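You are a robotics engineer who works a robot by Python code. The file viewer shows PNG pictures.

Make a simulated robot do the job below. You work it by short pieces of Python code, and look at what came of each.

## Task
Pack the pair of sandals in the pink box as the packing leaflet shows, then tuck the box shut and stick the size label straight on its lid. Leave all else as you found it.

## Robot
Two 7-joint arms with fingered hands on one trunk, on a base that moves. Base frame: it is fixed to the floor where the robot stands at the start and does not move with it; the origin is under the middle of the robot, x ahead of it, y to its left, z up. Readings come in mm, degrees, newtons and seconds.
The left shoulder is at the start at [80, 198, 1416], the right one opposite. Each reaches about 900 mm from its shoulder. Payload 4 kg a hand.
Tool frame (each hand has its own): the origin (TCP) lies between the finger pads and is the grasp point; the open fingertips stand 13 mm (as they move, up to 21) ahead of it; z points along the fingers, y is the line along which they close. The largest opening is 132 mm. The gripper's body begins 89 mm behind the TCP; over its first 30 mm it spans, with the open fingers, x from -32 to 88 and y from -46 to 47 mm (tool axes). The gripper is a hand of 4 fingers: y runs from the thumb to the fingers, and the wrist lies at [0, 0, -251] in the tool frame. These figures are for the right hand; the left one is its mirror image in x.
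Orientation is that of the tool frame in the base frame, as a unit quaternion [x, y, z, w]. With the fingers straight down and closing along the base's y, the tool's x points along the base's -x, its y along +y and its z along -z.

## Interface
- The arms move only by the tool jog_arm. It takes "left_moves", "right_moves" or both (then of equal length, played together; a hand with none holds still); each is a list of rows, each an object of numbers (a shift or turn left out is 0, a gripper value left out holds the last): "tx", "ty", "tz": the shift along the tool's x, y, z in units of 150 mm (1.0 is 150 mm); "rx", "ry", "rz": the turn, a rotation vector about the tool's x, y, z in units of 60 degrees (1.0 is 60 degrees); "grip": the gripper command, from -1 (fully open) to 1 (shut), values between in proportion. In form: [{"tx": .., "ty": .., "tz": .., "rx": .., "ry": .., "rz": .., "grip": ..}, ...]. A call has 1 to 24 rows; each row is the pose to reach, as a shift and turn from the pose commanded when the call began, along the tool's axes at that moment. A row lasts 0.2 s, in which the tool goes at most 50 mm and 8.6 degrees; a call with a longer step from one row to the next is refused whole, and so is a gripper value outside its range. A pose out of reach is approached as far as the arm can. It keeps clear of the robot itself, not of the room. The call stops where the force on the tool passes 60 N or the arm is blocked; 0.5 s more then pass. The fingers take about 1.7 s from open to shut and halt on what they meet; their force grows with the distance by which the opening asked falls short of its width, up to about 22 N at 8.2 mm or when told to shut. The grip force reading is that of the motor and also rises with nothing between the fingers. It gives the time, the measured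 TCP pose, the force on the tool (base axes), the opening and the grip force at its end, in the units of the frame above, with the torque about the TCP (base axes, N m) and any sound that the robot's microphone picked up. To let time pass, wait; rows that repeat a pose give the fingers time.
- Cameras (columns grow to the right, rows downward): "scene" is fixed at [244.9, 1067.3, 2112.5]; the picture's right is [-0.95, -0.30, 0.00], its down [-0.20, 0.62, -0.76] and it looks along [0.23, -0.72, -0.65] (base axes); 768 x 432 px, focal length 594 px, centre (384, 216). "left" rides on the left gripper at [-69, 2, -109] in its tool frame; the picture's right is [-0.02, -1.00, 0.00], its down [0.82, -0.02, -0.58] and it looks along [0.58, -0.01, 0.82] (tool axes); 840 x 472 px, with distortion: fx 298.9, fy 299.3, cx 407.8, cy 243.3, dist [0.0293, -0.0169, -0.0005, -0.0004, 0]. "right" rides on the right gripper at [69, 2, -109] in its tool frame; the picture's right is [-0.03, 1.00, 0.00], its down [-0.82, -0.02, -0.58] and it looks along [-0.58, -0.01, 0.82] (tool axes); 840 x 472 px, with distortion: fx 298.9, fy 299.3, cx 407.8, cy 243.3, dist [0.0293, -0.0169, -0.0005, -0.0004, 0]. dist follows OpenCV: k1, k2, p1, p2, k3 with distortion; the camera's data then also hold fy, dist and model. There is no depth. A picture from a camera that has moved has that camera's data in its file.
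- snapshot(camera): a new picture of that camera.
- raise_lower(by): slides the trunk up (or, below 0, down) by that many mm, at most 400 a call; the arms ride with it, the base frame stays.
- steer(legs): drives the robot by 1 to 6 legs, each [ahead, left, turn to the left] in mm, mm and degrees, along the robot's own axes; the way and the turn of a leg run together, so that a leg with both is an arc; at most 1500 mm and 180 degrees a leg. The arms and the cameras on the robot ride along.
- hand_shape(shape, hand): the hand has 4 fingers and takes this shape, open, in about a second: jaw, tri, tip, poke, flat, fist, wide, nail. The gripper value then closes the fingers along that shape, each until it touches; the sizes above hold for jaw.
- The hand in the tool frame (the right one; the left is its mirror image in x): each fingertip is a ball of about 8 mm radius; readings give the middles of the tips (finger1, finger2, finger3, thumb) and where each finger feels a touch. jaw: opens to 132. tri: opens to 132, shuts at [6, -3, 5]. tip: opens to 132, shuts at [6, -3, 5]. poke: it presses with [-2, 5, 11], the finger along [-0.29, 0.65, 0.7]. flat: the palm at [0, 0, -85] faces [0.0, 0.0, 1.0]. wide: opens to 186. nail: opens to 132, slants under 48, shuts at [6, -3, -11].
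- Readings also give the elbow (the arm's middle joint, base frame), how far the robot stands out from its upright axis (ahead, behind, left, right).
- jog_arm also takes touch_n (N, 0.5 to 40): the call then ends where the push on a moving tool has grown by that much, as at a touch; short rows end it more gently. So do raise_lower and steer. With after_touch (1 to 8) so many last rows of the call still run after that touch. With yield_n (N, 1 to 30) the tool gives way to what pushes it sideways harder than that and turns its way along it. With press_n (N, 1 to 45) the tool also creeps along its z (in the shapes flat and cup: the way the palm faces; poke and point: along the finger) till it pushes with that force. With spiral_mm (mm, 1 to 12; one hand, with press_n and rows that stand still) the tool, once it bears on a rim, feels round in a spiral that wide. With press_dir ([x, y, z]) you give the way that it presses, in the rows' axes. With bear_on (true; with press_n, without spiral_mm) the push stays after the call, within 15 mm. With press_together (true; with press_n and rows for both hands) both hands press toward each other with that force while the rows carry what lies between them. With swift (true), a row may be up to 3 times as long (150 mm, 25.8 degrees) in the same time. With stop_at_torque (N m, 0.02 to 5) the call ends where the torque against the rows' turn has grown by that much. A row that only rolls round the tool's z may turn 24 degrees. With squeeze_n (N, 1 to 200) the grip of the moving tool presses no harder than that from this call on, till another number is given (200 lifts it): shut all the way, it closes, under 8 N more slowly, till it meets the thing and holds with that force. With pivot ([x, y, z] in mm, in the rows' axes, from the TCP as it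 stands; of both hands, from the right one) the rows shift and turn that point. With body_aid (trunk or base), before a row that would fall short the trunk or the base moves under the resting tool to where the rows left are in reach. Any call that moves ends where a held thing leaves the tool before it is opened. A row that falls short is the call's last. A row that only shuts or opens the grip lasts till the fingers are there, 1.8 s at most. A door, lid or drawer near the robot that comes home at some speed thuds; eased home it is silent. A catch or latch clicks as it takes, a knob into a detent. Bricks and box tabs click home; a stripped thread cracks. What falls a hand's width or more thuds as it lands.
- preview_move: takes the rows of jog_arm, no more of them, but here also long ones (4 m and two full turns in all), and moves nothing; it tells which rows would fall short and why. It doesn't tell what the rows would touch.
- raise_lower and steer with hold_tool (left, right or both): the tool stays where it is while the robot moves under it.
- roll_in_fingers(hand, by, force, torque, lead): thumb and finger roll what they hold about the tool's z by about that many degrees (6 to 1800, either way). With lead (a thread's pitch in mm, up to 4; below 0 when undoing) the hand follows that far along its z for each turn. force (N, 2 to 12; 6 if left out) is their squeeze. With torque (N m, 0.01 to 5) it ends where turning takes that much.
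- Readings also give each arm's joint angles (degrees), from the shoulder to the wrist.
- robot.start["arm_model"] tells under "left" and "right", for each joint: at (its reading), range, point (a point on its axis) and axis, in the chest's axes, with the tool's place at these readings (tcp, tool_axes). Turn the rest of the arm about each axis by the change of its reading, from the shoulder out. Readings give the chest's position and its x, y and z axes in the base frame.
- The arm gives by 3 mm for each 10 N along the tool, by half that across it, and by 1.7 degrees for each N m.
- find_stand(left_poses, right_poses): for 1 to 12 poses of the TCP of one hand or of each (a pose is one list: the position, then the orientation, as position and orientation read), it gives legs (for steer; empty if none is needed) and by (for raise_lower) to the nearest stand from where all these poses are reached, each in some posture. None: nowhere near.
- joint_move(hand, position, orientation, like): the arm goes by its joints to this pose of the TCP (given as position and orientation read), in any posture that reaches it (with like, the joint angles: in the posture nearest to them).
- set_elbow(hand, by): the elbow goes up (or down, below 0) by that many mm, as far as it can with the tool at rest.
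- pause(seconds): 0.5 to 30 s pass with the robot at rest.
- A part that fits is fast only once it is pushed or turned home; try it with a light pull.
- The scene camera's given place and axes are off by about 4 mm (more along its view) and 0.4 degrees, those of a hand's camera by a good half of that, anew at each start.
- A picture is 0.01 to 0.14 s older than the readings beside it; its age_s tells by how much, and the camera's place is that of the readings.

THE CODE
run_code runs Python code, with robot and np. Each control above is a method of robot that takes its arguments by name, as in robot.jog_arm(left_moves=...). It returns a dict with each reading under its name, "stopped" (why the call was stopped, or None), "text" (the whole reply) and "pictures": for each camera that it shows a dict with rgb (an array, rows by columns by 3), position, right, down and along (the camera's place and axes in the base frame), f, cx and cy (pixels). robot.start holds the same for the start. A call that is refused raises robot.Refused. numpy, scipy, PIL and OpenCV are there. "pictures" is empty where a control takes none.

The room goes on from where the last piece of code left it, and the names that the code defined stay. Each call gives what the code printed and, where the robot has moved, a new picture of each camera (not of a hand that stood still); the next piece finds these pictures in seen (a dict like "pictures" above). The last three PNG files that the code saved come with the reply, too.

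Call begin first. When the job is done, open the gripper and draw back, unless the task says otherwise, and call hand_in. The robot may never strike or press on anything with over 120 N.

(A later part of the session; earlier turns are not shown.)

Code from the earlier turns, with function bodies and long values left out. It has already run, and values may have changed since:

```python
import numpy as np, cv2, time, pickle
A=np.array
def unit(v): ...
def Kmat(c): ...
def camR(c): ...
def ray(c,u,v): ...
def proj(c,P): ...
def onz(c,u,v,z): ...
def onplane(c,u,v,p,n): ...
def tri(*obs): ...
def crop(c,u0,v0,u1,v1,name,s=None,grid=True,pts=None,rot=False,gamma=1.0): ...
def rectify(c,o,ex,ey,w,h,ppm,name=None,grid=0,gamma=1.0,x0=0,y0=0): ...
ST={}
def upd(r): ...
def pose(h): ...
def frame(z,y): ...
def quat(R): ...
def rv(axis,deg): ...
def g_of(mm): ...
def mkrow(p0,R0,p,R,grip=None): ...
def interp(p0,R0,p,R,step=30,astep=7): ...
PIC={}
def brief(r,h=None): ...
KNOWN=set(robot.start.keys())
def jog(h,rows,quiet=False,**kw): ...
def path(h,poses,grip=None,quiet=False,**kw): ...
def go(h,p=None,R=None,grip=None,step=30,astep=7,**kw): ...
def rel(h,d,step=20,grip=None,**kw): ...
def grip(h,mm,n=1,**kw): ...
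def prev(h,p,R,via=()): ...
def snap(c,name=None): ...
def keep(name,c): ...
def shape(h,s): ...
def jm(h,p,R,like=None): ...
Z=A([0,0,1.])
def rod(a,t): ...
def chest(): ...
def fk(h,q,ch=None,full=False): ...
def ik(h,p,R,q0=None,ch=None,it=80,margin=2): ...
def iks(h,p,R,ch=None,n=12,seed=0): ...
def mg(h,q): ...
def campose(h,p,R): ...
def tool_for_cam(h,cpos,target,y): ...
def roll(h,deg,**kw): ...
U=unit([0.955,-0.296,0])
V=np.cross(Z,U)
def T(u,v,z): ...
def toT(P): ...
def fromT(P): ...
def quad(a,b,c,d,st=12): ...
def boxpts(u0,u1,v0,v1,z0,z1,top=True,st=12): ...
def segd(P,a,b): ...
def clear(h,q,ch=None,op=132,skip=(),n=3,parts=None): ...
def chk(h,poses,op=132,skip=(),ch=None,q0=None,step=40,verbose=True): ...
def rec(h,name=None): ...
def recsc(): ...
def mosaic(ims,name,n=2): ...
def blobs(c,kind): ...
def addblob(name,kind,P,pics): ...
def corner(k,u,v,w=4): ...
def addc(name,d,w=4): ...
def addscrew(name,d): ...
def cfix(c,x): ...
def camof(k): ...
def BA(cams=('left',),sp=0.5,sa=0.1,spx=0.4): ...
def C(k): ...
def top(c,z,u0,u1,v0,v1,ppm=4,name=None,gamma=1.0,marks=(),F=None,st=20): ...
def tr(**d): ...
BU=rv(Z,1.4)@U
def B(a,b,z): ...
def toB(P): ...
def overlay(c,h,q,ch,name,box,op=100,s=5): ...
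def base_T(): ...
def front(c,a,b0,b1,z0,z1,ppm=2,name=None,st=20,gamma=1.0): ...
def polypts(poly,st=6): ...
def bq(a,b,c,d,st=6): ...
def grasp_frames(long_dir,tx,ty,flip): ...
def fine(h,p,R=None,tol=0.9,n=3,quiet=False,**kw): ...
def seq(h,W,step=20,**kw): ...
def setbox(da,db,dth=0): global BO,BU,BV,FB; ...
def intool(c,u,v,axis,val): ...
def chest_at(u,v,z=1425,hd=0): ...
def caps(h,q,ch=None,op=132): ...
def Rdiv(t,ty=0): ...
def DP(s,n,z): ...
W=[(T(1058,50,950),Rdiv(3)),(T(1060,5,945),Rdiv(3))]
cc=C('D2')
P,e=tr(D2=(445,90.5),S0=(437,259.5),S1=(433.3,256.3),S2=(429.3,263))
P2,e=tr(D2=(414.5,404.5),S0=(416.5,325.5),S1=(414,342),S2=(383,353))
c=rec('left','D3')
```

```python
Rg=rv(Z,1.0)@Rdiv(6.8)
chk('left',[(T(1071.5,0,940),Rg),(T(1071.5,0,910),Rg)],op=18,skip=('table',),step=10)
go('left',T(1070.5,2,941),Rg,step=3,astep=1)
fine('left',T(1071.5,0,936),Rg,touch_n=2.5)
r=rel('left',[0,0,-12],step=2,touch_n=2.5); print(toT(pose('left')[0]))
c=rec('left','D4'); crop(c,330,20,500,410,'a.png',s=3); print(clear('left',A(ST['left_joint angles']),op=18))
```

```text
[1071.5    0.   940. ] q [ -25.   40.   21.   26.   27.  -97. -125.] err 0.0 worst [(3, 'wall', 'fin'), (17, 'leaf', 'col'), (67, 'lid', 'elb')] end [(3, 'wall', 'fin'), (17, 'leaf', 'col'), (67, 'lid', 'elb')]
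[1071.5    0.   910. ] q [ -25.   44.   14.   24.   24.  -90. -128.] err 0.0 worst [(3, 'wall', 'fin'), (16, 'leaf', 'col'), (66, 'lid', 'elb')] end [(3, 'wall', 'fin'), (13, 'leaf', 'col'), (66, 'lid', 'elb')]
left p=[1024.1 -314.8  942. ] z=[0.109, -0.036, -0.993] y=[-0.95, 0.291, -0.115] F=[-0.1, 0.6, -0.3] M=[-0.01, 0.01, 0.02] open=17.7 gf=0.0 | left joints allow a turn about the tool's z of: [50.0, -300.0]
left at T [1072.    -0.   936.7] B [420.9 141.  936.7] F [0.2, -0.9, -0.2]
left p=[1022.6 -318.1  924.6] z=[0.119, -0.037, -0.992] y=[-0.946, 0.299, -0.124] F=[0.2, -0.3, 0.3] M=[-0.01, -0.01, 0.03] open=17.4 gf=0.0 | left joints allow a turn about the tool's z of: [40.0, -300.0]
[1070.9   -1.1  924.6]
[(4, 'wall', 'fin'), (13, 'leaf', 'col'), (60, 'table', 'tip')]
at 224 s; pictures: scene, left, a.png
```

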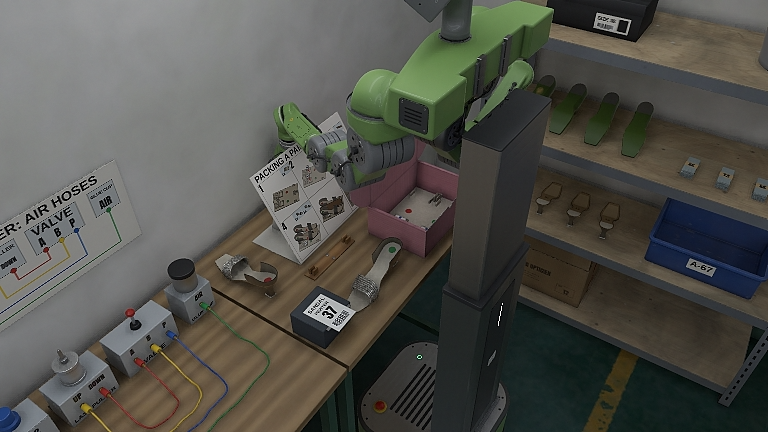

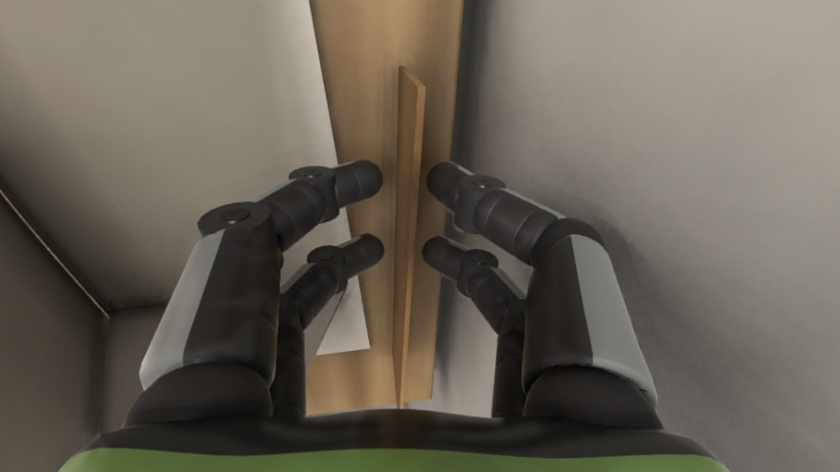

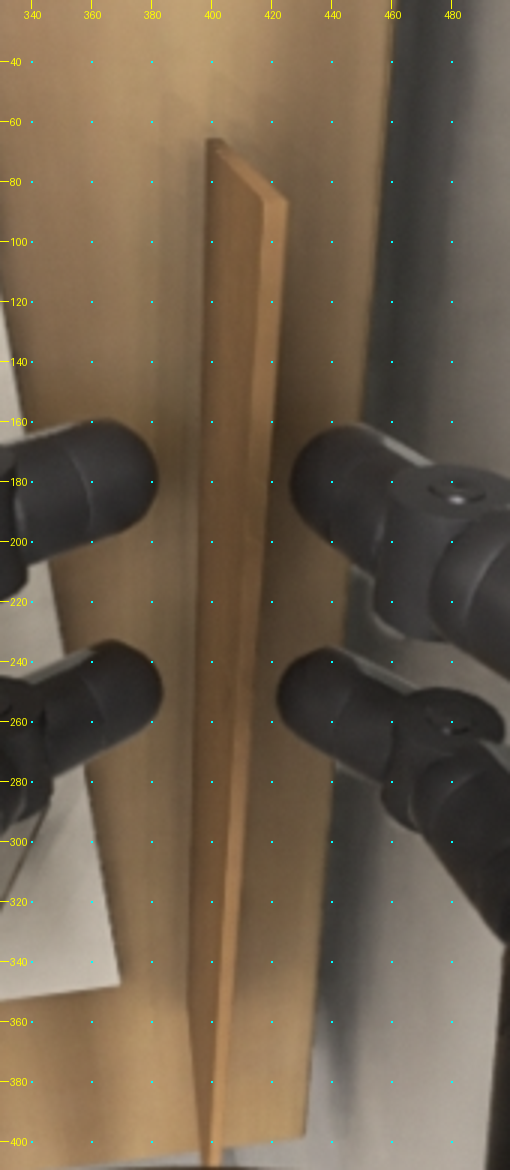

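```python
r=rel('left',-Z*16+U*0.7,step=2,touch_n=2.5); print(toT(pose('left')[0]))
if not r['stopped']:
    jog('left',[dict(grip=1)]); print(ST['left_fingertips'])
    c=rec('left','D5')
    r=rel('left',Z*12-U*5,step=3,touch_n=4); print(toT(pose('left')[0]))
    c2=rec('left','D6')
    mosaic([cv2.resize(x['rgb'][20:420,330:500],None,fx=3,fy=3,interpolation=cv2.INTER_CUBIC) for x in(c,c2)],'a.png')
```

```text
left p=[1024.2 -318.3  909.6] z=[0.119, -0.037, -0.992] y=[-0.946, 0.299, -0.124] F=[0.4, 0.3, 0.6] M=[0.02, -0.01, 0.01] open=17.4 gf=0.1 | left joints allow a turn about the tool's z of: [40.0, -300.0]
[1072.5   -0.8  909.6]
left p=[1024.  -318.1  909.6] z=[0.119, -0.037, -0.992] y=[-0.946, 0.299, -0.124] F=[-0.6, -0.2, -0.2] M=[0.0, -0.04, 0.02] open=0.0 gf=22.2 | left_mean force: [0.28, -0.03, 0.23] | left_touch: [[-18.9, 1.7, 5.2], [18.0, 1.0, 4.7], [18.3, -1.9, 5.2], [-18.0, -0.7, 5.1]] | right_mean force: [-0.12, 0.02, -0.07] | left joints allow a turn about the tool's z of: [40.0, -300.0]
[[-18.0, 7.7, 4.6], [18.0, 6.7, 5.6], [18.1, -6.7, 4.1], [-19.0, -7.2, 5.2]]
left p=[1019.8 -316.9  920.3] z=[0.12, -0.039, -0.992] y=[-0.946, 0.3, -0.126] F=[-0.1, -0.6, -1.0] M=[0.0, -0.01, -0.03] open=0.0 gf=22.3 | left_touch: [[-19.7, 2.0, 5.2], [17.9, 1.6, 5.1], [18.8, -2.1, 3.7], [-17.9, -1.0, 4.6]] | left joints allow a turn about the tool's z of: [40.0, -300.0]
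[1067.9   -0.8  920.3]
at 229 s; pictures: scene, left, a.png
```

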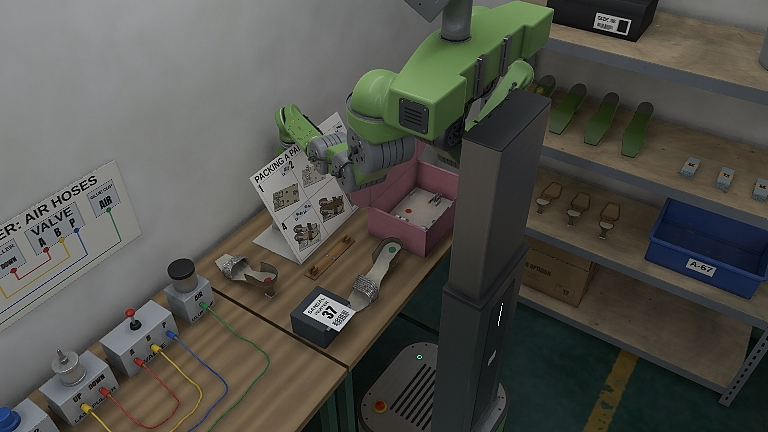

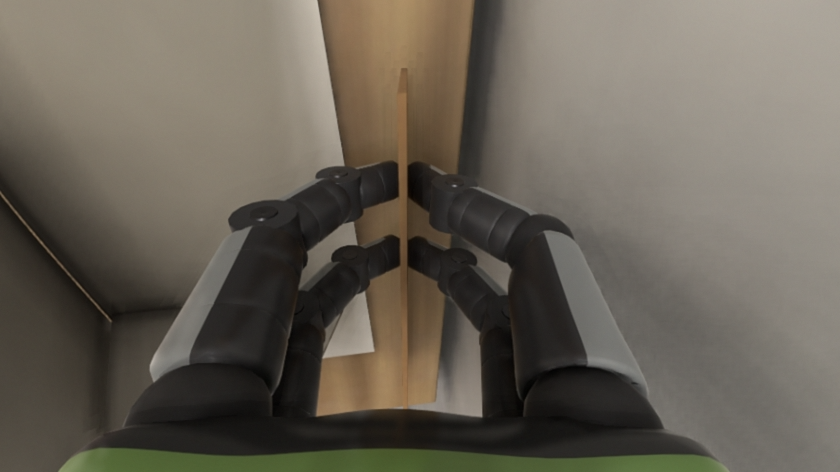

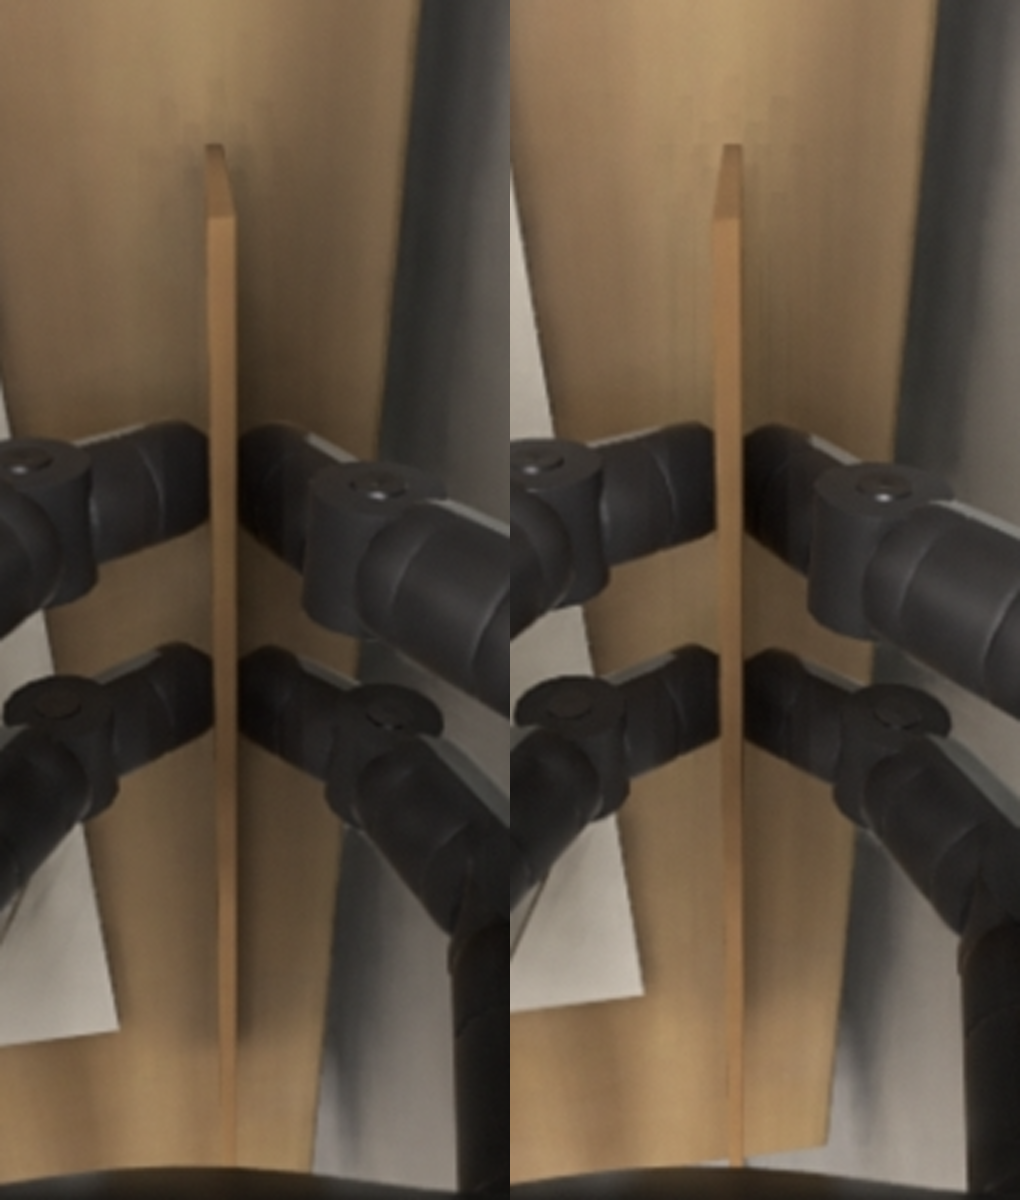

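```python
HELD={}
_caps0=caps
def caps(h,q,ch=None,op=132):
    Cs=_caps0(h,q,ch,op)
    if h in HELD:
        p,R=fk(h,q,ch)
        for a,b,r in HELD[h]: Cs.append(('held',p+R@A(a,float),p+R@A(b,float),r))
    return Cs
HELD['left']=[((-52,0,z),(204,0,z),2) for z in(-10,13,36,60)]
Rz=frame(-Z+0.05*U,-rv(Z,1.4)@U)
W=[(T(1062,20,960),Rz),(T(1058,200,1020),Rz),(T(1048,280,1090),Rz),(T(1040,280,1200),frame(-Z+0.2*U,-U)),(T(860,330,1200),frame(-Z+0.4*U,-U))]
chk('left',W,op=3,step=20);
```

```text
[1062.   20.  960.] q [ -23.   37.   28.   26.   33. -107. -122.] err 0.0 worst [(13, 'wall', 'fin'), (14, 'leaf', 'col'), (22, 'table', 'held')] end [(14, 'wall', 'fin'), (20, 'leaf', 'palm'), (48, 'table', 'held')]
[1058.  200. 1020.] q [  -5.   17.   51.   36.   45. -127. -129.] err 0.3 worst [(14, 'wall', 'fin'), (20, 'leaf', 'palm'), (54, 'table', 'held')] end [(14, 'wall', 'fin'), (20, 'leaf', 'palm'), (66, 'sandR', 'held')]
[1048.  280. 1090.] q [   4.   16.   63.   34.   55. -141. -128.] err 0.2 worst [(15, 'wall', 'fin'), (23, 'leaf', 'fin'), (57, 'sandR', 'held')] end [(22, 'wall', 'fin'), (33, 'leaf', 'fin'), (84, 'sandR', 'held')]
[1040.  280. 1200.] q [   5.   12.   82.   32.   64. -151. -121.] err 0.3 worst [(24, 'wall', 'fin'), (38, 'leaf', 'fin'), (102, 'sandR', 'held')] end [(37, 'wall', 'fin'), (63, 'leaf', 'held'), (139, 'gad', 'held')]
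[ 860.  330. 1200.] q [  20.  -45.   93.   92.   81. -162. -121.] err 8.4 worst [(26, 'leaf', 'held'), (112, 'wall', 'fin'), (125, 'gad', 'held')] end [(96, 'leaf', 'held'), (113, 'gad', 'held'), (138, 'lid', 'held')]
at 229 s; pictures: none, as the robot has not moved
```

```python
seq('left',W[:3],step=10,touch_n=4); 
W2=[(T(1040,280,1215),frame(-Z+0.2*U,-U)),(T(930,330,1215),frame(-Z+0.35*U,-U))]
chk('left',W2,op=3); seq('left',W2,step=15)
c,Cc=chest()
for d in (0,100,200,280):
    ch=(c-U*d,Cc); print(d,clear('left',A(ST['left_joint angles']),ch,3),clear('right',A(ST['right_joint angles']),ch,10))
```

```text
left p=[1083.4  -43.6 1089.7] z=[0.051, -0.014, -0.999] y=[-0.959, 0.277, -0.053] F=[0.1, -0.2, 0.1] M=[0.01, -0.03, 0.02] open=0.0 gf=21.9 | left_touch: [[-18.8, 2.3, 5.2], [18.0, 1.5, 5.3], [19.8, -2.6, 3.9], [-19.1, -1.2, 4.9]] | left joints allow a turn about the tool's z of: [60.0, -310.0]
[1040.  280. 1215.] q [   4.   13.   84.   28.   65. -152. -120.] err 0.0 worst [(26, 'wall', 'fin'), (41, 'leaf', 'fin'), (107, 'gad', 'held')] end [(37, 'wall', 'fin'), (71, 'leaf', 'held'), (150, 'gad', 'held')]
[ 930.  330. 1215.] q [  15.  -24.   93.   69.   78. -162. -118.] err 10.0 worst [(37, 'leaf', 'held'), (120, 'wall', 'fin'), (122, 'gad', 'held')] end [(44, 'leaf', 'held'), (114, 'gad', 'held'), (150, 'wall', 'fin')]
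{'left hand out of reach, approached as far as the arm can': 'row 8 (row 8: joint 3, 6 at its end (1 is at the shoulder); short by 14.0 mm and 1.0 degrees)'}
left p=[1008.    23.3 1212.5] z=[0.294, -0.083, -0.952] y=[-0.908, 0.286, -0.305] F=[0.2, -0.2, -0.6] M=[-0.02, -0.01, -0.01] open=0.0 gf=21.9 | left_touch: [[-18.5, 1.5, 4.6], [18.4, 0.3, 4.8], [18.8, -2.3, 3.7], [-18.4, -1.1, 4.6]] | left hand out of reach, approached as far as the arm can: row 8 (row 8: joint 3, 6 at its end (1 is at the shoulder); short by 14.0 mm and 1.0 degrees) | left joints allow a turn about the tool's z of: [50.0, -280.0]
0 [(41, 'leaf', 'held'), (124, 'gad', 'held'), (126, 'wall', 'fin')] [(124, 'box', 'tip'), (147, 'lid', 'j3'), (195, 'table', 'tip')]
100 [(115, 'leaf', 'held'), (132, 'lid', 'held'), (136, 'gad', 'held')] [(181, 'box', 'fin'), (220, 'table', 'tip'), (232, 'shelf', 'knob')]
200 [(54, 'lid', 'held'), (199, 'gad', 'held'), (202, 'leaf', 'held')] [(232, 'shelf', 'knob'), (249, 'box', 'elb'), (279, 'table', 'tip')]
280 [(73, 'lid', 'held'), (217, 'sandG', 'held'), (228, 'box', 'held')] [(232, 'shelf', 'knob'), (307, 'box', 'elb'), (340, 'table', 'fin')]
at 249 s; pictures: scene, left
```

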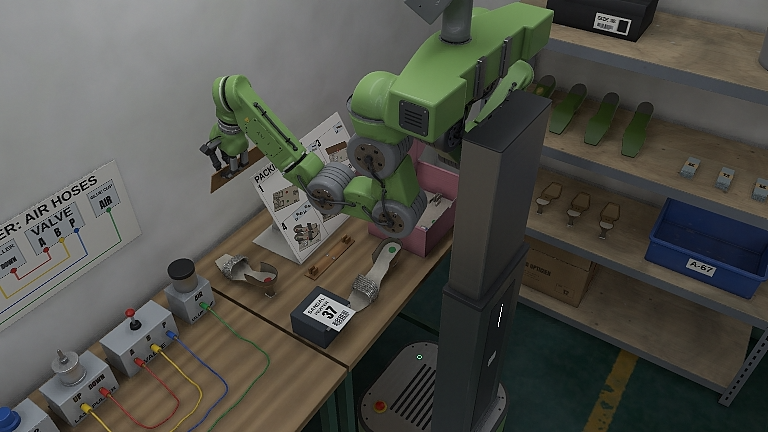

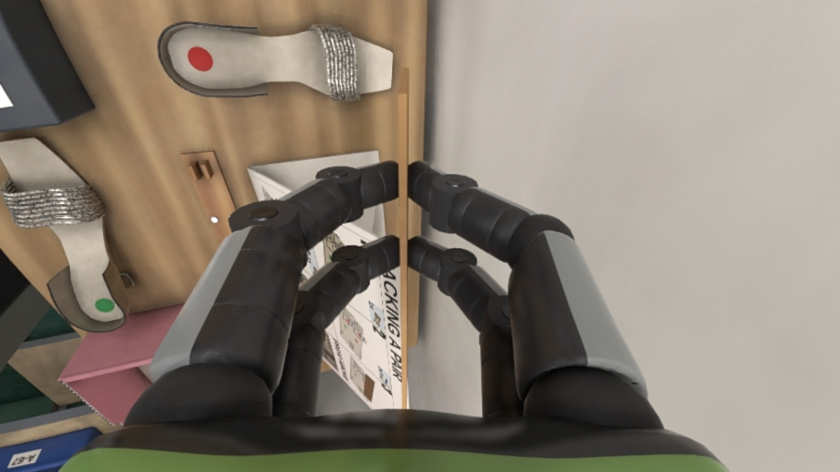

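```python
r=upd(robot.steer(legs=[[-290,0,0],[0,-135,0]])); print(r['stopped'],base_T(),ST['robot x, y, heading']); brief(r)
crop(PIC['L5'],440,30,640,190,'a.png',s=6); crop(PIC['L6'],80,200,200,300,'b.png',s=8); crop(PIC['L7'],160,150,260,230,'c.png',s=8)
```

```text
None [ 152.4  -86.9 1414.2] [120.7, -124.2, -17.5]
left p=[ 692.2  -22.1 1213.5] z=[0.291, -0.085, -0.953] y=[-0.909, 0.285, -0.303] F=[0.6, 0.0, 1.4] M=[0.02, 0.01, 0.0] open=0.0 gf=22.0 | right p=[  39.3 -583.6 1047.8] z=[-0.003, 0.0, -1.0] y=[0.954, -0.299, -0.003] F=[-0.2, 0.3, -0.8] M=[-0.01, -0.02, 0.02] open=10.9 gf=0.1 | left_touch: [[-18.7, 2.0, 5.2], [17.5, 1.9, 5.0], [17.4, -2.0, 4.0], [-18.8, -0.4, 4.6]]
at 252 s; pictures: scene, right, left, a.png, b.png, c.png
```

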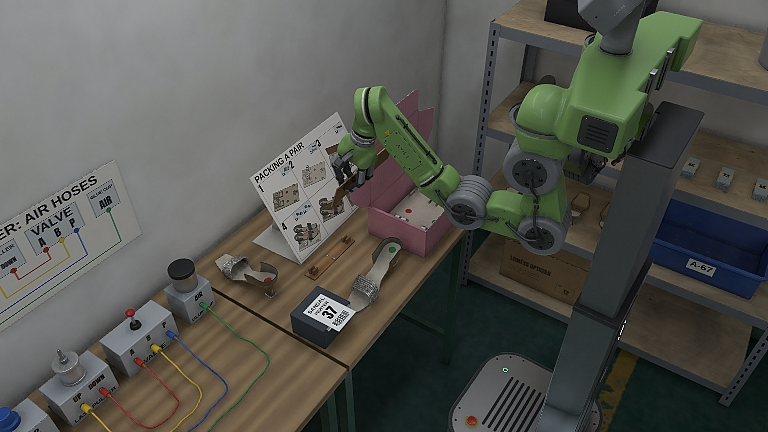

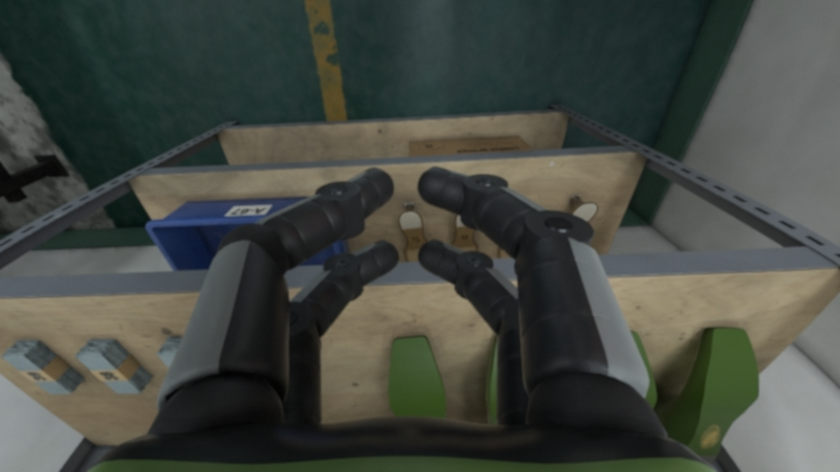

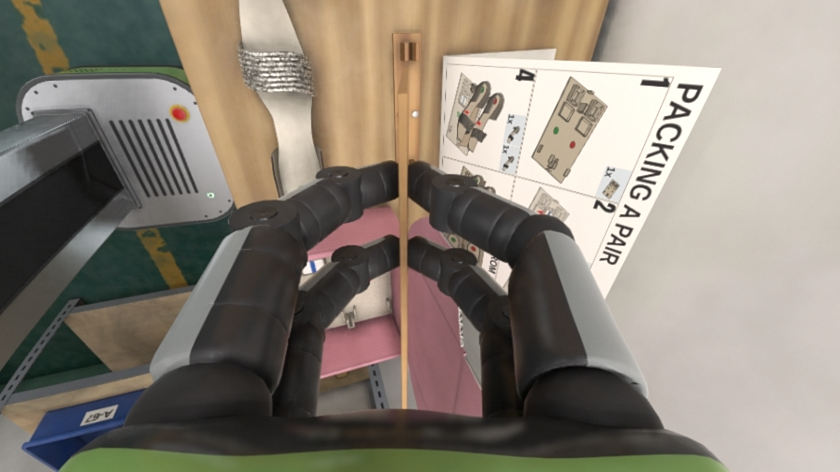

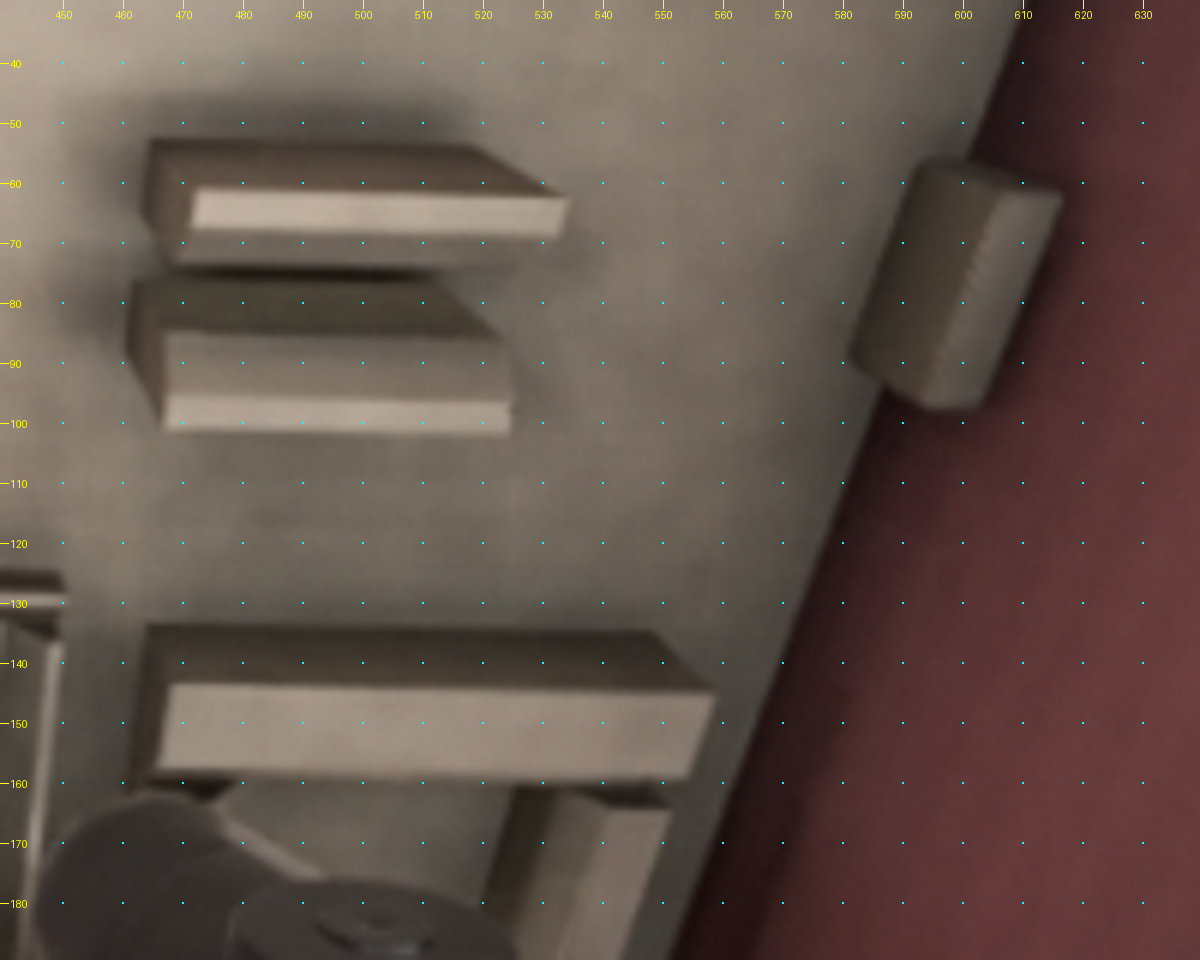

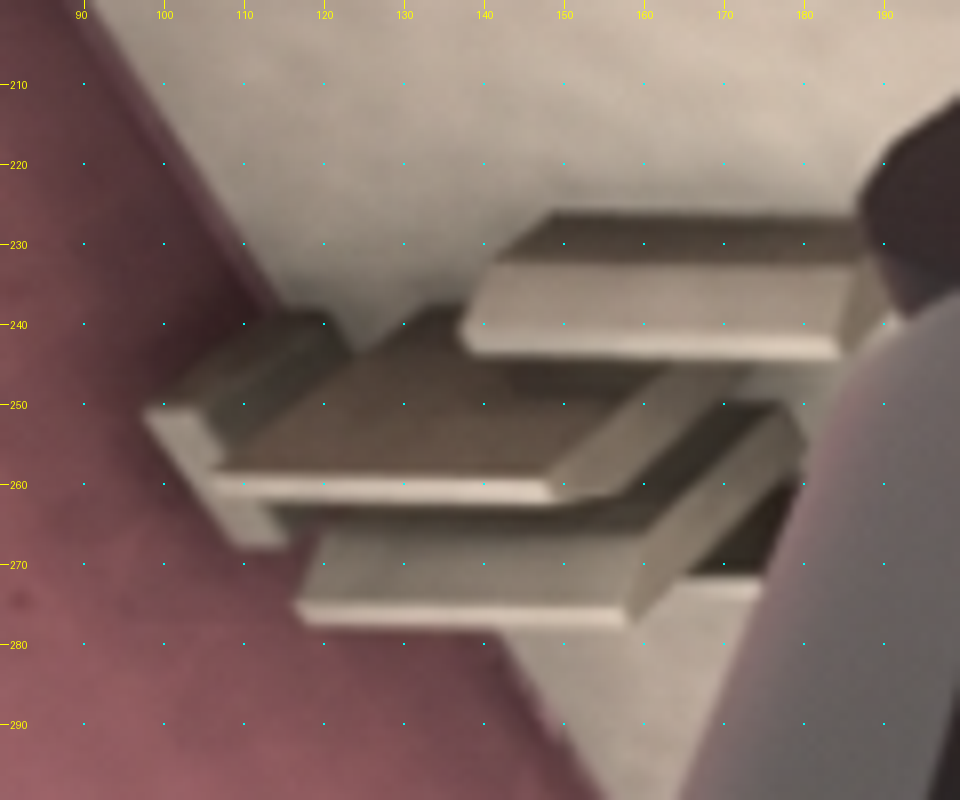

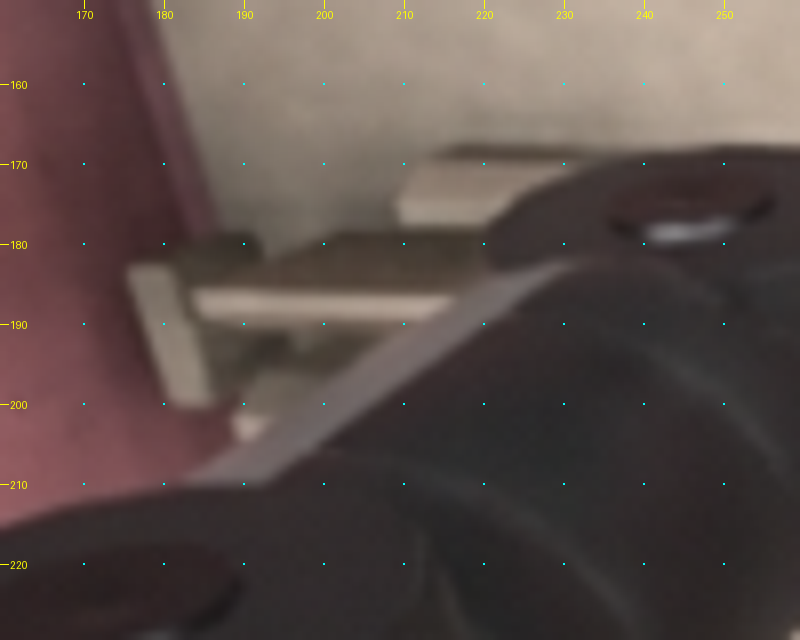

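```python
for k,uv in [('L5',(592,57)),('L5',(581,89)),('L6',(120.5,238.5)),('L7',(191.5,178.5)),('L5',(464.5,52.7)),('L5',(461.5,76.5)),('L5',(460.5,87)),('L6',(177,249.5)),('L6',(132,238))]: print(k,uv,toB(onz(C(k),*uv,855.5)))
for d in [dict(L6=(97.5,250.7),L7=(175.3,182.7)),dict(L6=(103.5,250.7),L7=(181,182.7)),dict(L6=(106,259.5),L7=(183.3,186)),dict(L6=(116.5,275.5),L7=(188.5,202))]:
    P,e=tr(**d); print(toB(P),e)
Rin=frame(-Z,-BU)
W=[(T(650,235,1120),frame(-Z+0.15*U,-BU)),(B(0,150,1080),frame(-Z+0.05*U,-BU)),(B(0,76,1050),Rin)]
chk('left',W,op=3); chk('left',W+[(B(0,76,916),Rin)],op=3,skip=('table',))
pr,Rr=tool_for_cam('right',B(-330,-170,1100),B(0,-20,980),V)
print(toT(Rr.T)); chk('right',[(T(350,-500,1030),frame(-Z,U+V)),(pr,Rr)],op=132);
```

```text
L5 (592, 57) [ -4.7 130.7 855.5]
L5 (581, 89) [  8.3 131.  855.5]
L6 (120.5, 238.5) [  -4.5 -131.1  855.5]
L7 (191.5, 178.5) [  -5.4 -131.   855.5]
L5 (464.5, 52.7) [ -4.9  73.4 855.5]
L5 (461.5, 76.5) [  4.4  73.4 855.5]
L5 (460.5, 87) [  8.8  73.6 855.5]
L6 (177, 249.5) [  3.4 -99.  855.5]
L6 (132, 238) [  -5.1 -123.6  855.5]
[  -5.8 -133.3  870.1] [0.3 0.3]
[  -6.2 -128.9  870.6] [0.1 0.1]
[  -5.8 -122.1  878.1] [0.4 0.4]
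[   6.1 -121.9  878.4] [0.3 0.3]
[ 650.  235. 1120.] q [  19.  -13.   81.   57.   74. -160. -124.] err 0.2 worst [(70, 'lid', 'held'), (163, 'box', 'held'), (183, 'sandG', 'held')] end [(85, 'lid', 'held'), (107, 'box', 'held'), (118, 'sandG', 'held')]
[ 650.9   -1.3 1080. ] q [ -15.  -12.   81.   49.   64. -153.  -99.] err 0.0 worst [(56, 'lid', 'fin'), (66, 'box', 'held'), (83, 'sandG', 'held')] end [(56, 'lid', 'fin'), (59, 'box', 'held'), (77, 'sandG', 'held')]
[ 652.7  -75.3 1050. ] q [ -23.   -2.   71.   43.   59. -147.  -96.] err 0.0 worst [(31, 'box', 'held'), (53, 'lid', 'fin'), (73, 'sandG', 'held')] end [(31, 'box', 'held'), (53, 'lid', 'fin'), (73, 'sandG', 'held')]
[ 650.  235. 1120.] q [  19.  -13.   81.   57.   74. -160. -124.] err 0.2 worst [(70, 'lid', 'held'), (163, 'box', 'held'), (183, 'sandG', 'held')] end [(85, 'lid', 'held'), (107, 'box', 'held'), (118, 'sandG', 'held')]
[ 650.9   -1.3 1080. ] q [ -15.  -12.   81.   49.   64. -153.  -99.] err 0.0 worst [(56, 'lid', 'fin'), (66, 'box', 'held'), (83, 'sandG', 'held')] end [(56, 'lid', 'fin'), (59, 'box', 'held'), (77, 'sandG', 'held')]
[ 652.7  -75.3 1050. ] q [ -23.   -2.   71.   43.   59. -147.  -96.] err 0.0 worst [(31, 'box', 'held'), (53, 'lid', 'fin'), (73, 'sandG', 'held')] end [(31, 'box', 'held'), (53, 'lid', 'fin'), (73, 'sandG', 'held')]
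[652.7 -75.3 916. ] q [ -23.    2.   46.   51.   42. -122. -113.] err 0.0 worst [(8, 'box', 'held'), (53, 'lid', 'fin'), (58, 'sandG', 'held')] end [(8, 'box', 'held'), (52, 'lid', 'wr'), (56, 'sandG', 'held')]
[[-0.8 -0.2 -0.6]
 [-0.4  0.9  0.1]
 [ 0.5  0.3 -0.8]]
[ 350. -500. 1030.] q [ 60. -56.  78.  94. 112. 158.   6.] err 0.1 worst [(105, 'shelf', 'wr'), (319, 'box', 'elb'), (323, 'table', 'tip')] end [(117, 'shelf', 'tip'), (215, 'box', 'tip'), (231, 'table', 'tip')]
[ 437.5 -277.8 1053.2] q [ 44. -46.  23. 145. 162. 143. -14.] err 7.3 worst [(117, 'box', 'tip'), (184, 'table', 'tip'), (268, 'lid', 'tip')] end [(117, 'box', 'tip'), (184, 'table', 'tip'), (268, 'lid', 'tip')]
at 252 s; pictures: none, as the robot has not moved
```

```python
seq('left',W,step=20)
for cp,tg,y in [(B(-250,-260,1180),B(0,-20,960),V+U),(B(-200,-280,1180),B(0,-20,960),V-U),(B(-260,-220,1170),B(0,-20,960),V)]:
    pr,Rr=tool_for_cam('right',cp,tg,y)
    print(toT(Rr.T).round(2).tolist()); chk('right',[(T(350,-500,1030),frame(-Z,U+V)),(pr,Rr)],op=132);
```

```text
left p=[ 600.3 -264.1 1051.3] z=[-0.002, 0.003, -1.0] y=[-0.964, 0.268, 0.003] F=[-0.1, 0.7, -1.2] M=[0.0, -0.05, 0.05] open=0.0 gf=21.9 | left_touch: [[-18.8, 1.1, 4.3], [17.9, 1.3, 5.4], [17.8, -2.1, 3.8], [-17.3, -0.1, 5.0]] | left joints allow a turn about the tool's z of: [90.0, -280.0]
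[[-0.92, 0.23, 0.31], [0.38, 0.38, 0.84], [0.08, 0.9, -0.43]]
[ 350. -500. 1030.] q [ 61. -55.  78.  94. 112. 158.   6.] err 0.0 worst [(107, 'shelf', 'wr'), (318, 'box', 'elb'), (323, 'table', 'tip')] end [(117, 'shelf', 'tip'), (215, 'box', 'tip'), (231, 'table', 'tip')]
[ 482.3 -336.3 1109.3] q [ 44. -44.  93.  42. 162. 162.  18.] err 73.3 worst [(61, 'box', 'tip'), (122, 'shelf', 'wr'), (128, 'table', 'tip')] end [(61, 'box', 'tip'), (122, 'shelf', 'wr'), (128, 'table', 'tip')]
[[-0.61, -0.71, -0.36], [-0.78, 0.63, 0.07], [0.17, 0.32, -0.93]]
[ 350. -500. 1030.] q [ 61. -55.  78.  94. 112. 158.   6.] err 0.0 worst [(107, 'shelf', 'wr'), (318, 'box', 'elb'), (323, 'table', 'tip')] end [(117, 'shelf', 'tip'), (215, 'box', 'tip'), (231, 'table', 'tip')]
[ 523.6 -353.5 1102.8] q [ 30. -52.  93.  79. 132. 162. -52.] err 6.2 worst [(126, 'shelf', 'tip'), (194, 'box', 'tip'), (223, 'table', 'tip')] end [(152, 'box', 'tip'), (158, 'lid', 'tip'), (211, 'shelf', 'wr')]
[[-0.9, -0.31, -0.32], [-0.41, 0.85, 0.34], [0.17, 0.43, -0.89]]
[ 350. -500. 1030.] q [ 61. -55.  78.  94. 112. 158.   6.] err 0.0 worst [(107, 'shelf', 'wr'), (318, 'box', 'elb'), (323, 'table', 'tip')] end [(117, 'shelf', 'tip'), (215, 'box', 'tip'), (231, 'table', 'tip')]
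[ 481.1 -311.  1094.9] q [ 32. -64.  93.  87. 139. 162. -23.] err 11.5 worst [(120, 'box', 'tip'), (203, 'table', 'tip'), (219, 'lid', 'tip')] end [(120, 'box', 'tip'), (203, 'table', 'tip'), (219, 'lid', 'tip')]
at 259 s; pictures: scene, left
```

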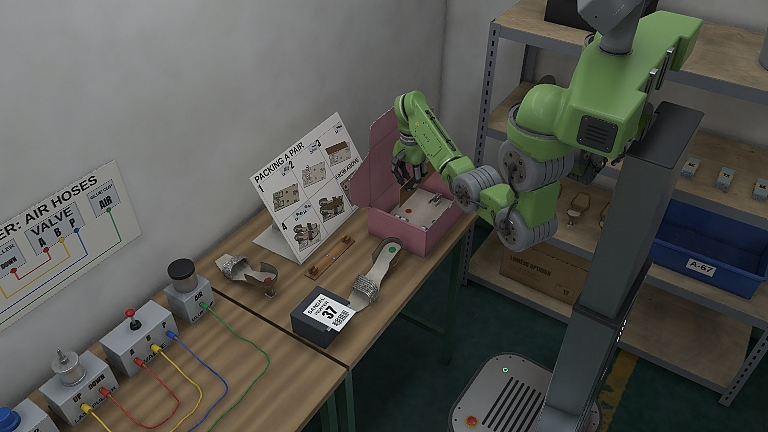

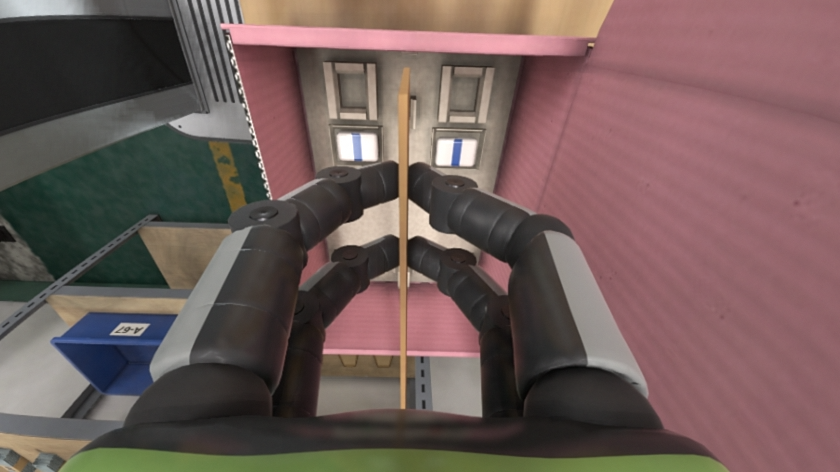

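```python
pr,Rr=tool_for_cam('right',B(-190,-270,1150),B(0,-30,930),V-U)
Wr=[(T(380,-490,1030),frame(-Z,U+V)),(T(480,-420,1060),frame(-Z,V)),(pr,Rr)]
chk('right',Wr); seq('right',Wr,step=25); shape('right','wide')
c=rec('right','R1'); crop(c,150,50,700,420,'a.png',s=2)
```

```text
[ 380. -490. 1030.] q [ 54. -53.  77.  93. 110. 159.  11.] err 0.1 worst [(108, 'shelf', 'wr'), (318, 'box', 'tip'), (318, 'table', 'tip')] end [(127, 'shelf', 'tip'), (188, 'box', 'tip'), (212, 'table', 'tip')]
[ 480. -420. 1060.] q [ 28. -54.  92.  79. 111. 159.  -8.] err 0.0 worst [(112, 'box', 'tip'), (188, 'shelf', 'tip'), (198, 'table', 'tip')] end [(112, 'box', 'tip'), (188, 'shelf', 'tip'), (198, 'table', 'tip')]
[ 533.  -346.2 1069.5] q [ 27. -50.  90.  77. 137. 152. -42.] err 0.0 worst [(113, 'box', 'tip'), (199, 'shelf', 'tip'), (202, 'table', 'tip')] end [(125, 'box', 'tip'), (150, 'lid', 'tip'), (209, 'table', 'tip')]
{'right hand out of reach, approached as far as the arm can': "row 8 (row 8: the arm would meet the robot's body; short by 10.0 mm and 2.0 degrees)"}
{'right hand out of reach, approached as far as the arm can': "row 1 (row 1: the arm would meet the robot's body; short by 19.0 mm and 7.0 degrees)"}
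{'right hand out of reach, approached as far as the arm can': "row 1 (row 1: the arm would meet the robot's body; short by 14.0 mm and 7.0 degrees)"}
right p=[ 210.  -580.5 1030.6] z=[-0.006, 0.002, -1.0] y=[0.904, 0.428, -0.005] F=[0.2, 0.8, 0.5] M=[-0.01, -0.04, 0.03] open=10.9 gf=0.0 | left_touch: [[-19.1, 1.9, 3.5], [18.8, 1.5, 4.9], [18.4, -2.1, 3.5], [-17.3, -1.3, 4.5]] | right hand out of reach, approached as far as the arm can: row 1 (row 1: the arm would meet the robot's body; short by 14.0 mm and 7.0 degrees) | right joints allow a turn about the tool's z of: [160.0, 0.0]
right p=[ 209.8 -580.4 1030.6] z=[-0.006, 0.002, -1.0] y=[0.904, 0.428, -0.005] F=[0.0, -0.9, 0.0] M=[0.02, 0.0, 0.01] open=153.2 gf=0.0 | left_touch: [[-19.2, 1.1, 4.3], [17.7, 0.5, 4.3], [19.4, -2.3, 3.8], [-17.6, -1.2, 5.4]]
at 262 s; pictures: scene, right, a.png
```

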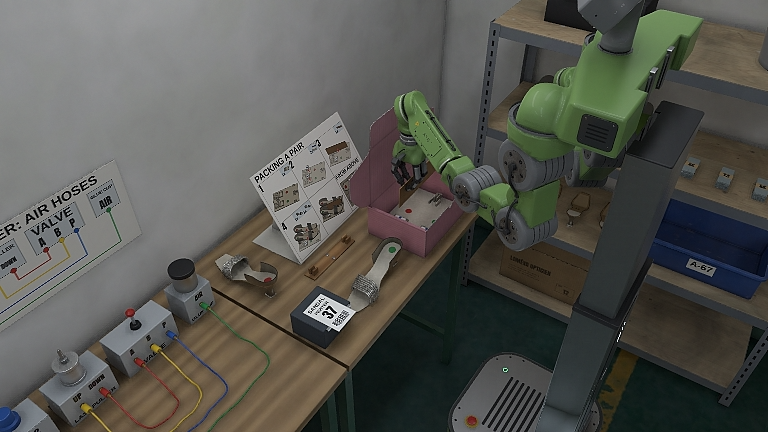

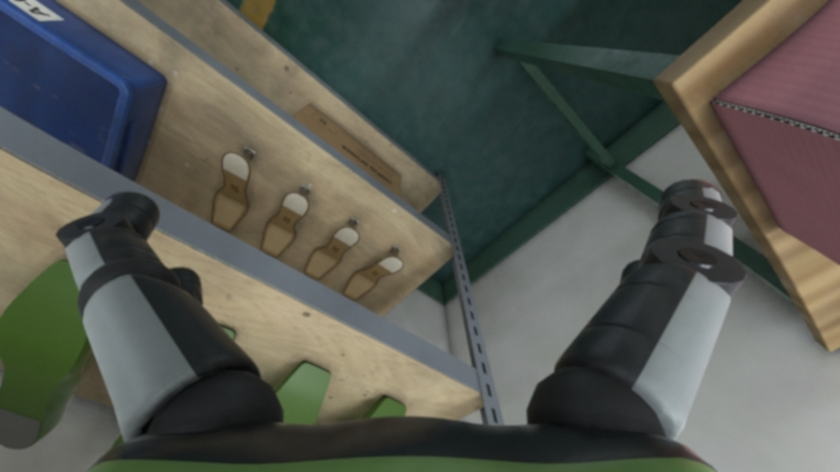

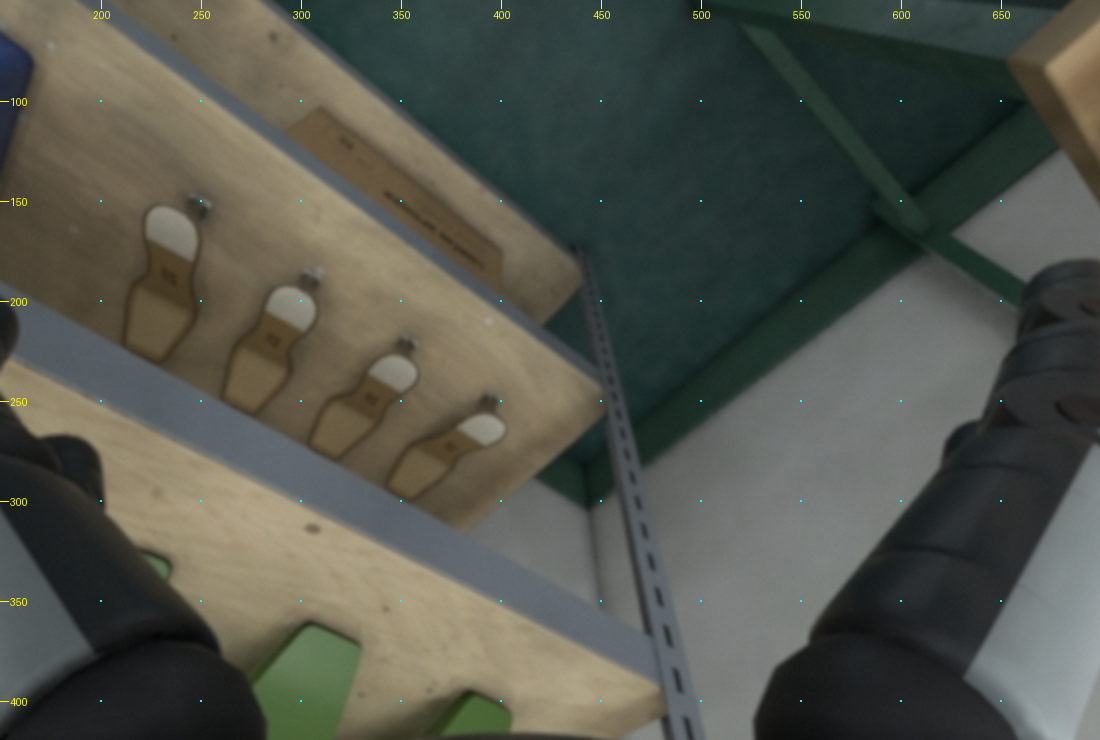

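```python
print(ST['right_joint angles'],toT(pose('right')[0]))
shape('right','jaw')
p0,R0=pose('right')
Wr=[(T(520,-480,1040),R0),(T(560,-450,1060),frame(-Z,V)),(pr+U*15-V*15,Rr)]
r=prev('right',*Wr[-1],via=Wr[:-1]); chk('right',Wr);
```

```text
[55.7, -53.6, 76.9, 93.2, 110.7, 158.3, 12.3] [ 372.2 -492.3 1030.6]
right p=[ 209.9 -580.4 1030.6] z=[-0.006, 0.002, -1.0] y=[0.904, 0.428, -0.005] F=[-0.7, 0.0, 0.4] M=[0.01, -0.03, -0.01] open=131.9 gf=0.0 | left_touch: [[-19.4, 2.7, 4.2], [17.6, 0.6, 5.3], [19.2, -1.9, 4.5], [-18.1, -0.9, 4.4]]
right hand would fall short: row 1, 2, 3 (row 1: the arm would meet the robot's body; short by 148.0 mm and 0.0 degrees; another posture of the arm reaches the last pose; with body_aid the robot looks for a place from which the rows are in reach)
right fingertips at the last pose, as now bent (base frame): [[361.0, -452.0, 1064.0], [390.0, -435.0, 1076.0], [471.0, -560.0, 1067.0], [442.0, -577.0, 1055.0]]
[ 520. -480. 1040.] q [ 34. -30.  76.  71. 107. 162.  31.] err 0.0 worst [(129, 'shelf', 'tip'), (169, 'box', 'tip'), (203, 'table', 'tip')] end [(131, 'box', 'tip'), (139, 'shelf', 'tip'), (176, 'lid', 'tip')]
[ 560. -450. 1060.] q [ 26. -30.  87.  58. 114. 155.  -3.] err 0.0 worst [(114, 'box', 'tip'), (150, 'shelf', 'tip'), (169, 'lid', 'fin')] end [(114, 'box', 'tip'), (158, 'shelf', 'tip'), (171, 'lid', 'fin')]
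[ 548.  -361.2 1069.5] q [ 28. -46.  91.  70. 140. 150. -41.] err 0.0 worst [(106, 'box', 'tip'), (185, 'shelf', 'fin'), (186, 'lid', 'fin')] end [(119, 'box', 'tip'), (136, 'lid', 'tip'), (207, 'shelf', 'wr')]
at 263 s; pictures: scene, right
```

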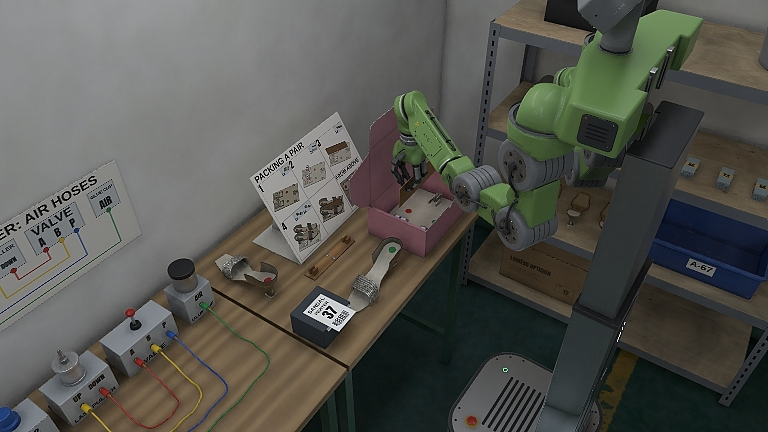

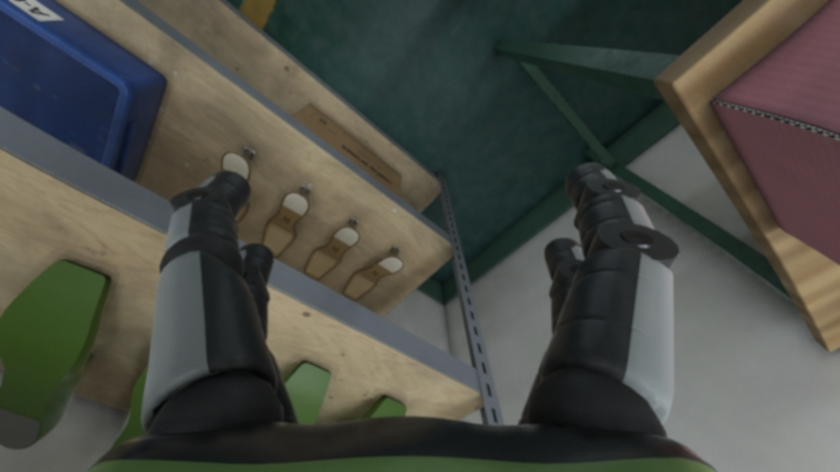

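```python
Wr=[(T(385,-530,1030),R0),(T(520,-510,1040),R0),(T(560,-450,1060),frame(-Z,V)),(pr+U*15-V*15,Rr)]
r=prev('right',*Wr[-1],via=Wr[:-1]); chk('right',Wr);
```

```text
every row is in reach
right fingertips at the last pose, as now bent (base frame): [[361.0, -452.0, 1064.0], [390.0, -435.0, 1076.0], [471.0, -560.0, 1067.0], [442.0, -577.0, 1055.0]]
[ 385. -530. 1030.] q [ 57. -45.  78.  84. 111. 158.  11.] err 0.0 worst [(88, 'shelf', 'tip'), (212, 'box', 'tip'), (230, 'table', 'tip')] end [(88, 'shelf', 'tip'), (212, 'box', 'tip'), (230, 'table', 'tip')]
[ 520. -510. 1040.] q [ 38. -25.  74.  68. 107. 162.  27.] err 0.0 worst [(94, 'shelf', 'tip'), (191, 'box', 'tip'), (219, 'table', 'tip')] end [(109, 'shelf', 'tip'), (157, 'box', 'tip'), (188, 'lid', 'tip')]
[ 560. -450. 1060.] q [ 26. -29.  86.  59. 113. 156.  -4.] err 0.2 worst [(114, 'box', 'tip'), (158, 'shelf', 'tip'), (171, 'lid', 'fin')] end [(114, 'box', 'tip'), (158, 'shelf', 'tip'), (171, 'lid', 'fin')]
[ 548.  -361.2 1069.5] q [ 28. -46.  90.  71. 139. 151. -42.] err 0.0 worst [(106, 'box', 'tip'), (185, 'shelf', 'fin'), (186, 'lid', 'fin')] end [(119, 'box', 'tip'), (136, 'lid', 'tip'), (207, 'shelf', 'wr')]
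at 263 s; pictures: scene
```

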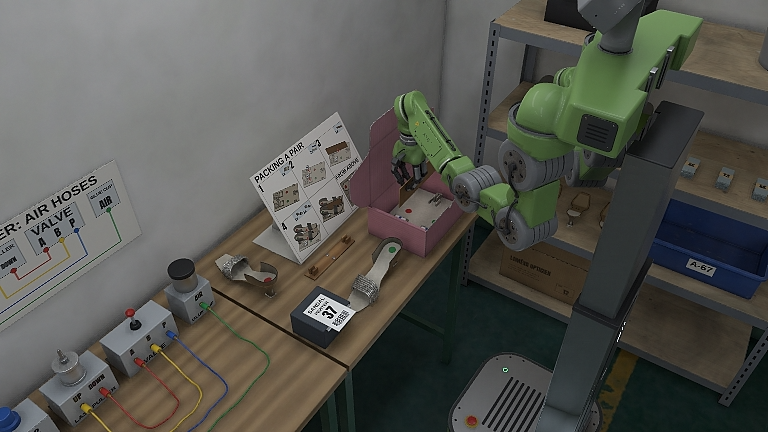

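```python
def seq(h,W,step=20,**kw):
    for p,R in W:
        r=go(h,p,R,step=step,quiet=True,**kw)
        if r['stopped']: brief(r,h); return r
        extra={k:r[k] for k in r if k not in KNOWN and 'joints allow' not in k and 'touch' not in k and 'mean force' not in k}
        if extra:
            print(extra)
            if any('out of reach' in k for k in extra) and np.linalg.norm(pose(h)[0]-p)>15: print('ABORT seq'); r['stopped']='short'; break
    brief(r,h); return r
r=seq('right',Wr,step=25)
c=rec('right','R1'); crop(c,150,50,700,420,'a.png',s=2)
```

```text
STOPPED: stopped in row 7 (right hand): the arm was blocked (arm near the robot's body); the commanded pose is now the measured one | right p=[ 412.  -536.4 1067.7] z=[0.183, 0.128, -0.975] y=[-0.28, 0.957, 0.073] F=[0.5, -0.2, -0.7] M=[0.01, 0.0, 0.03] open=131.9 gf=0.1 | left_touch: [[-19.0, 1.7, 3.9], [17.8, 1.2, 4.4], [19.2, -2.0, 3.8], [-18.7, -0.5, 4.6]] | right joints allow a turn about the tool's z of: [210.0, 0.0] | stops so far: 1 | stopped in row 7 (right hand): the arm was blocked (arm near the robot's body); the commanded pose is now the measured one
at 270 s; pictures: scene, right, a.png
```

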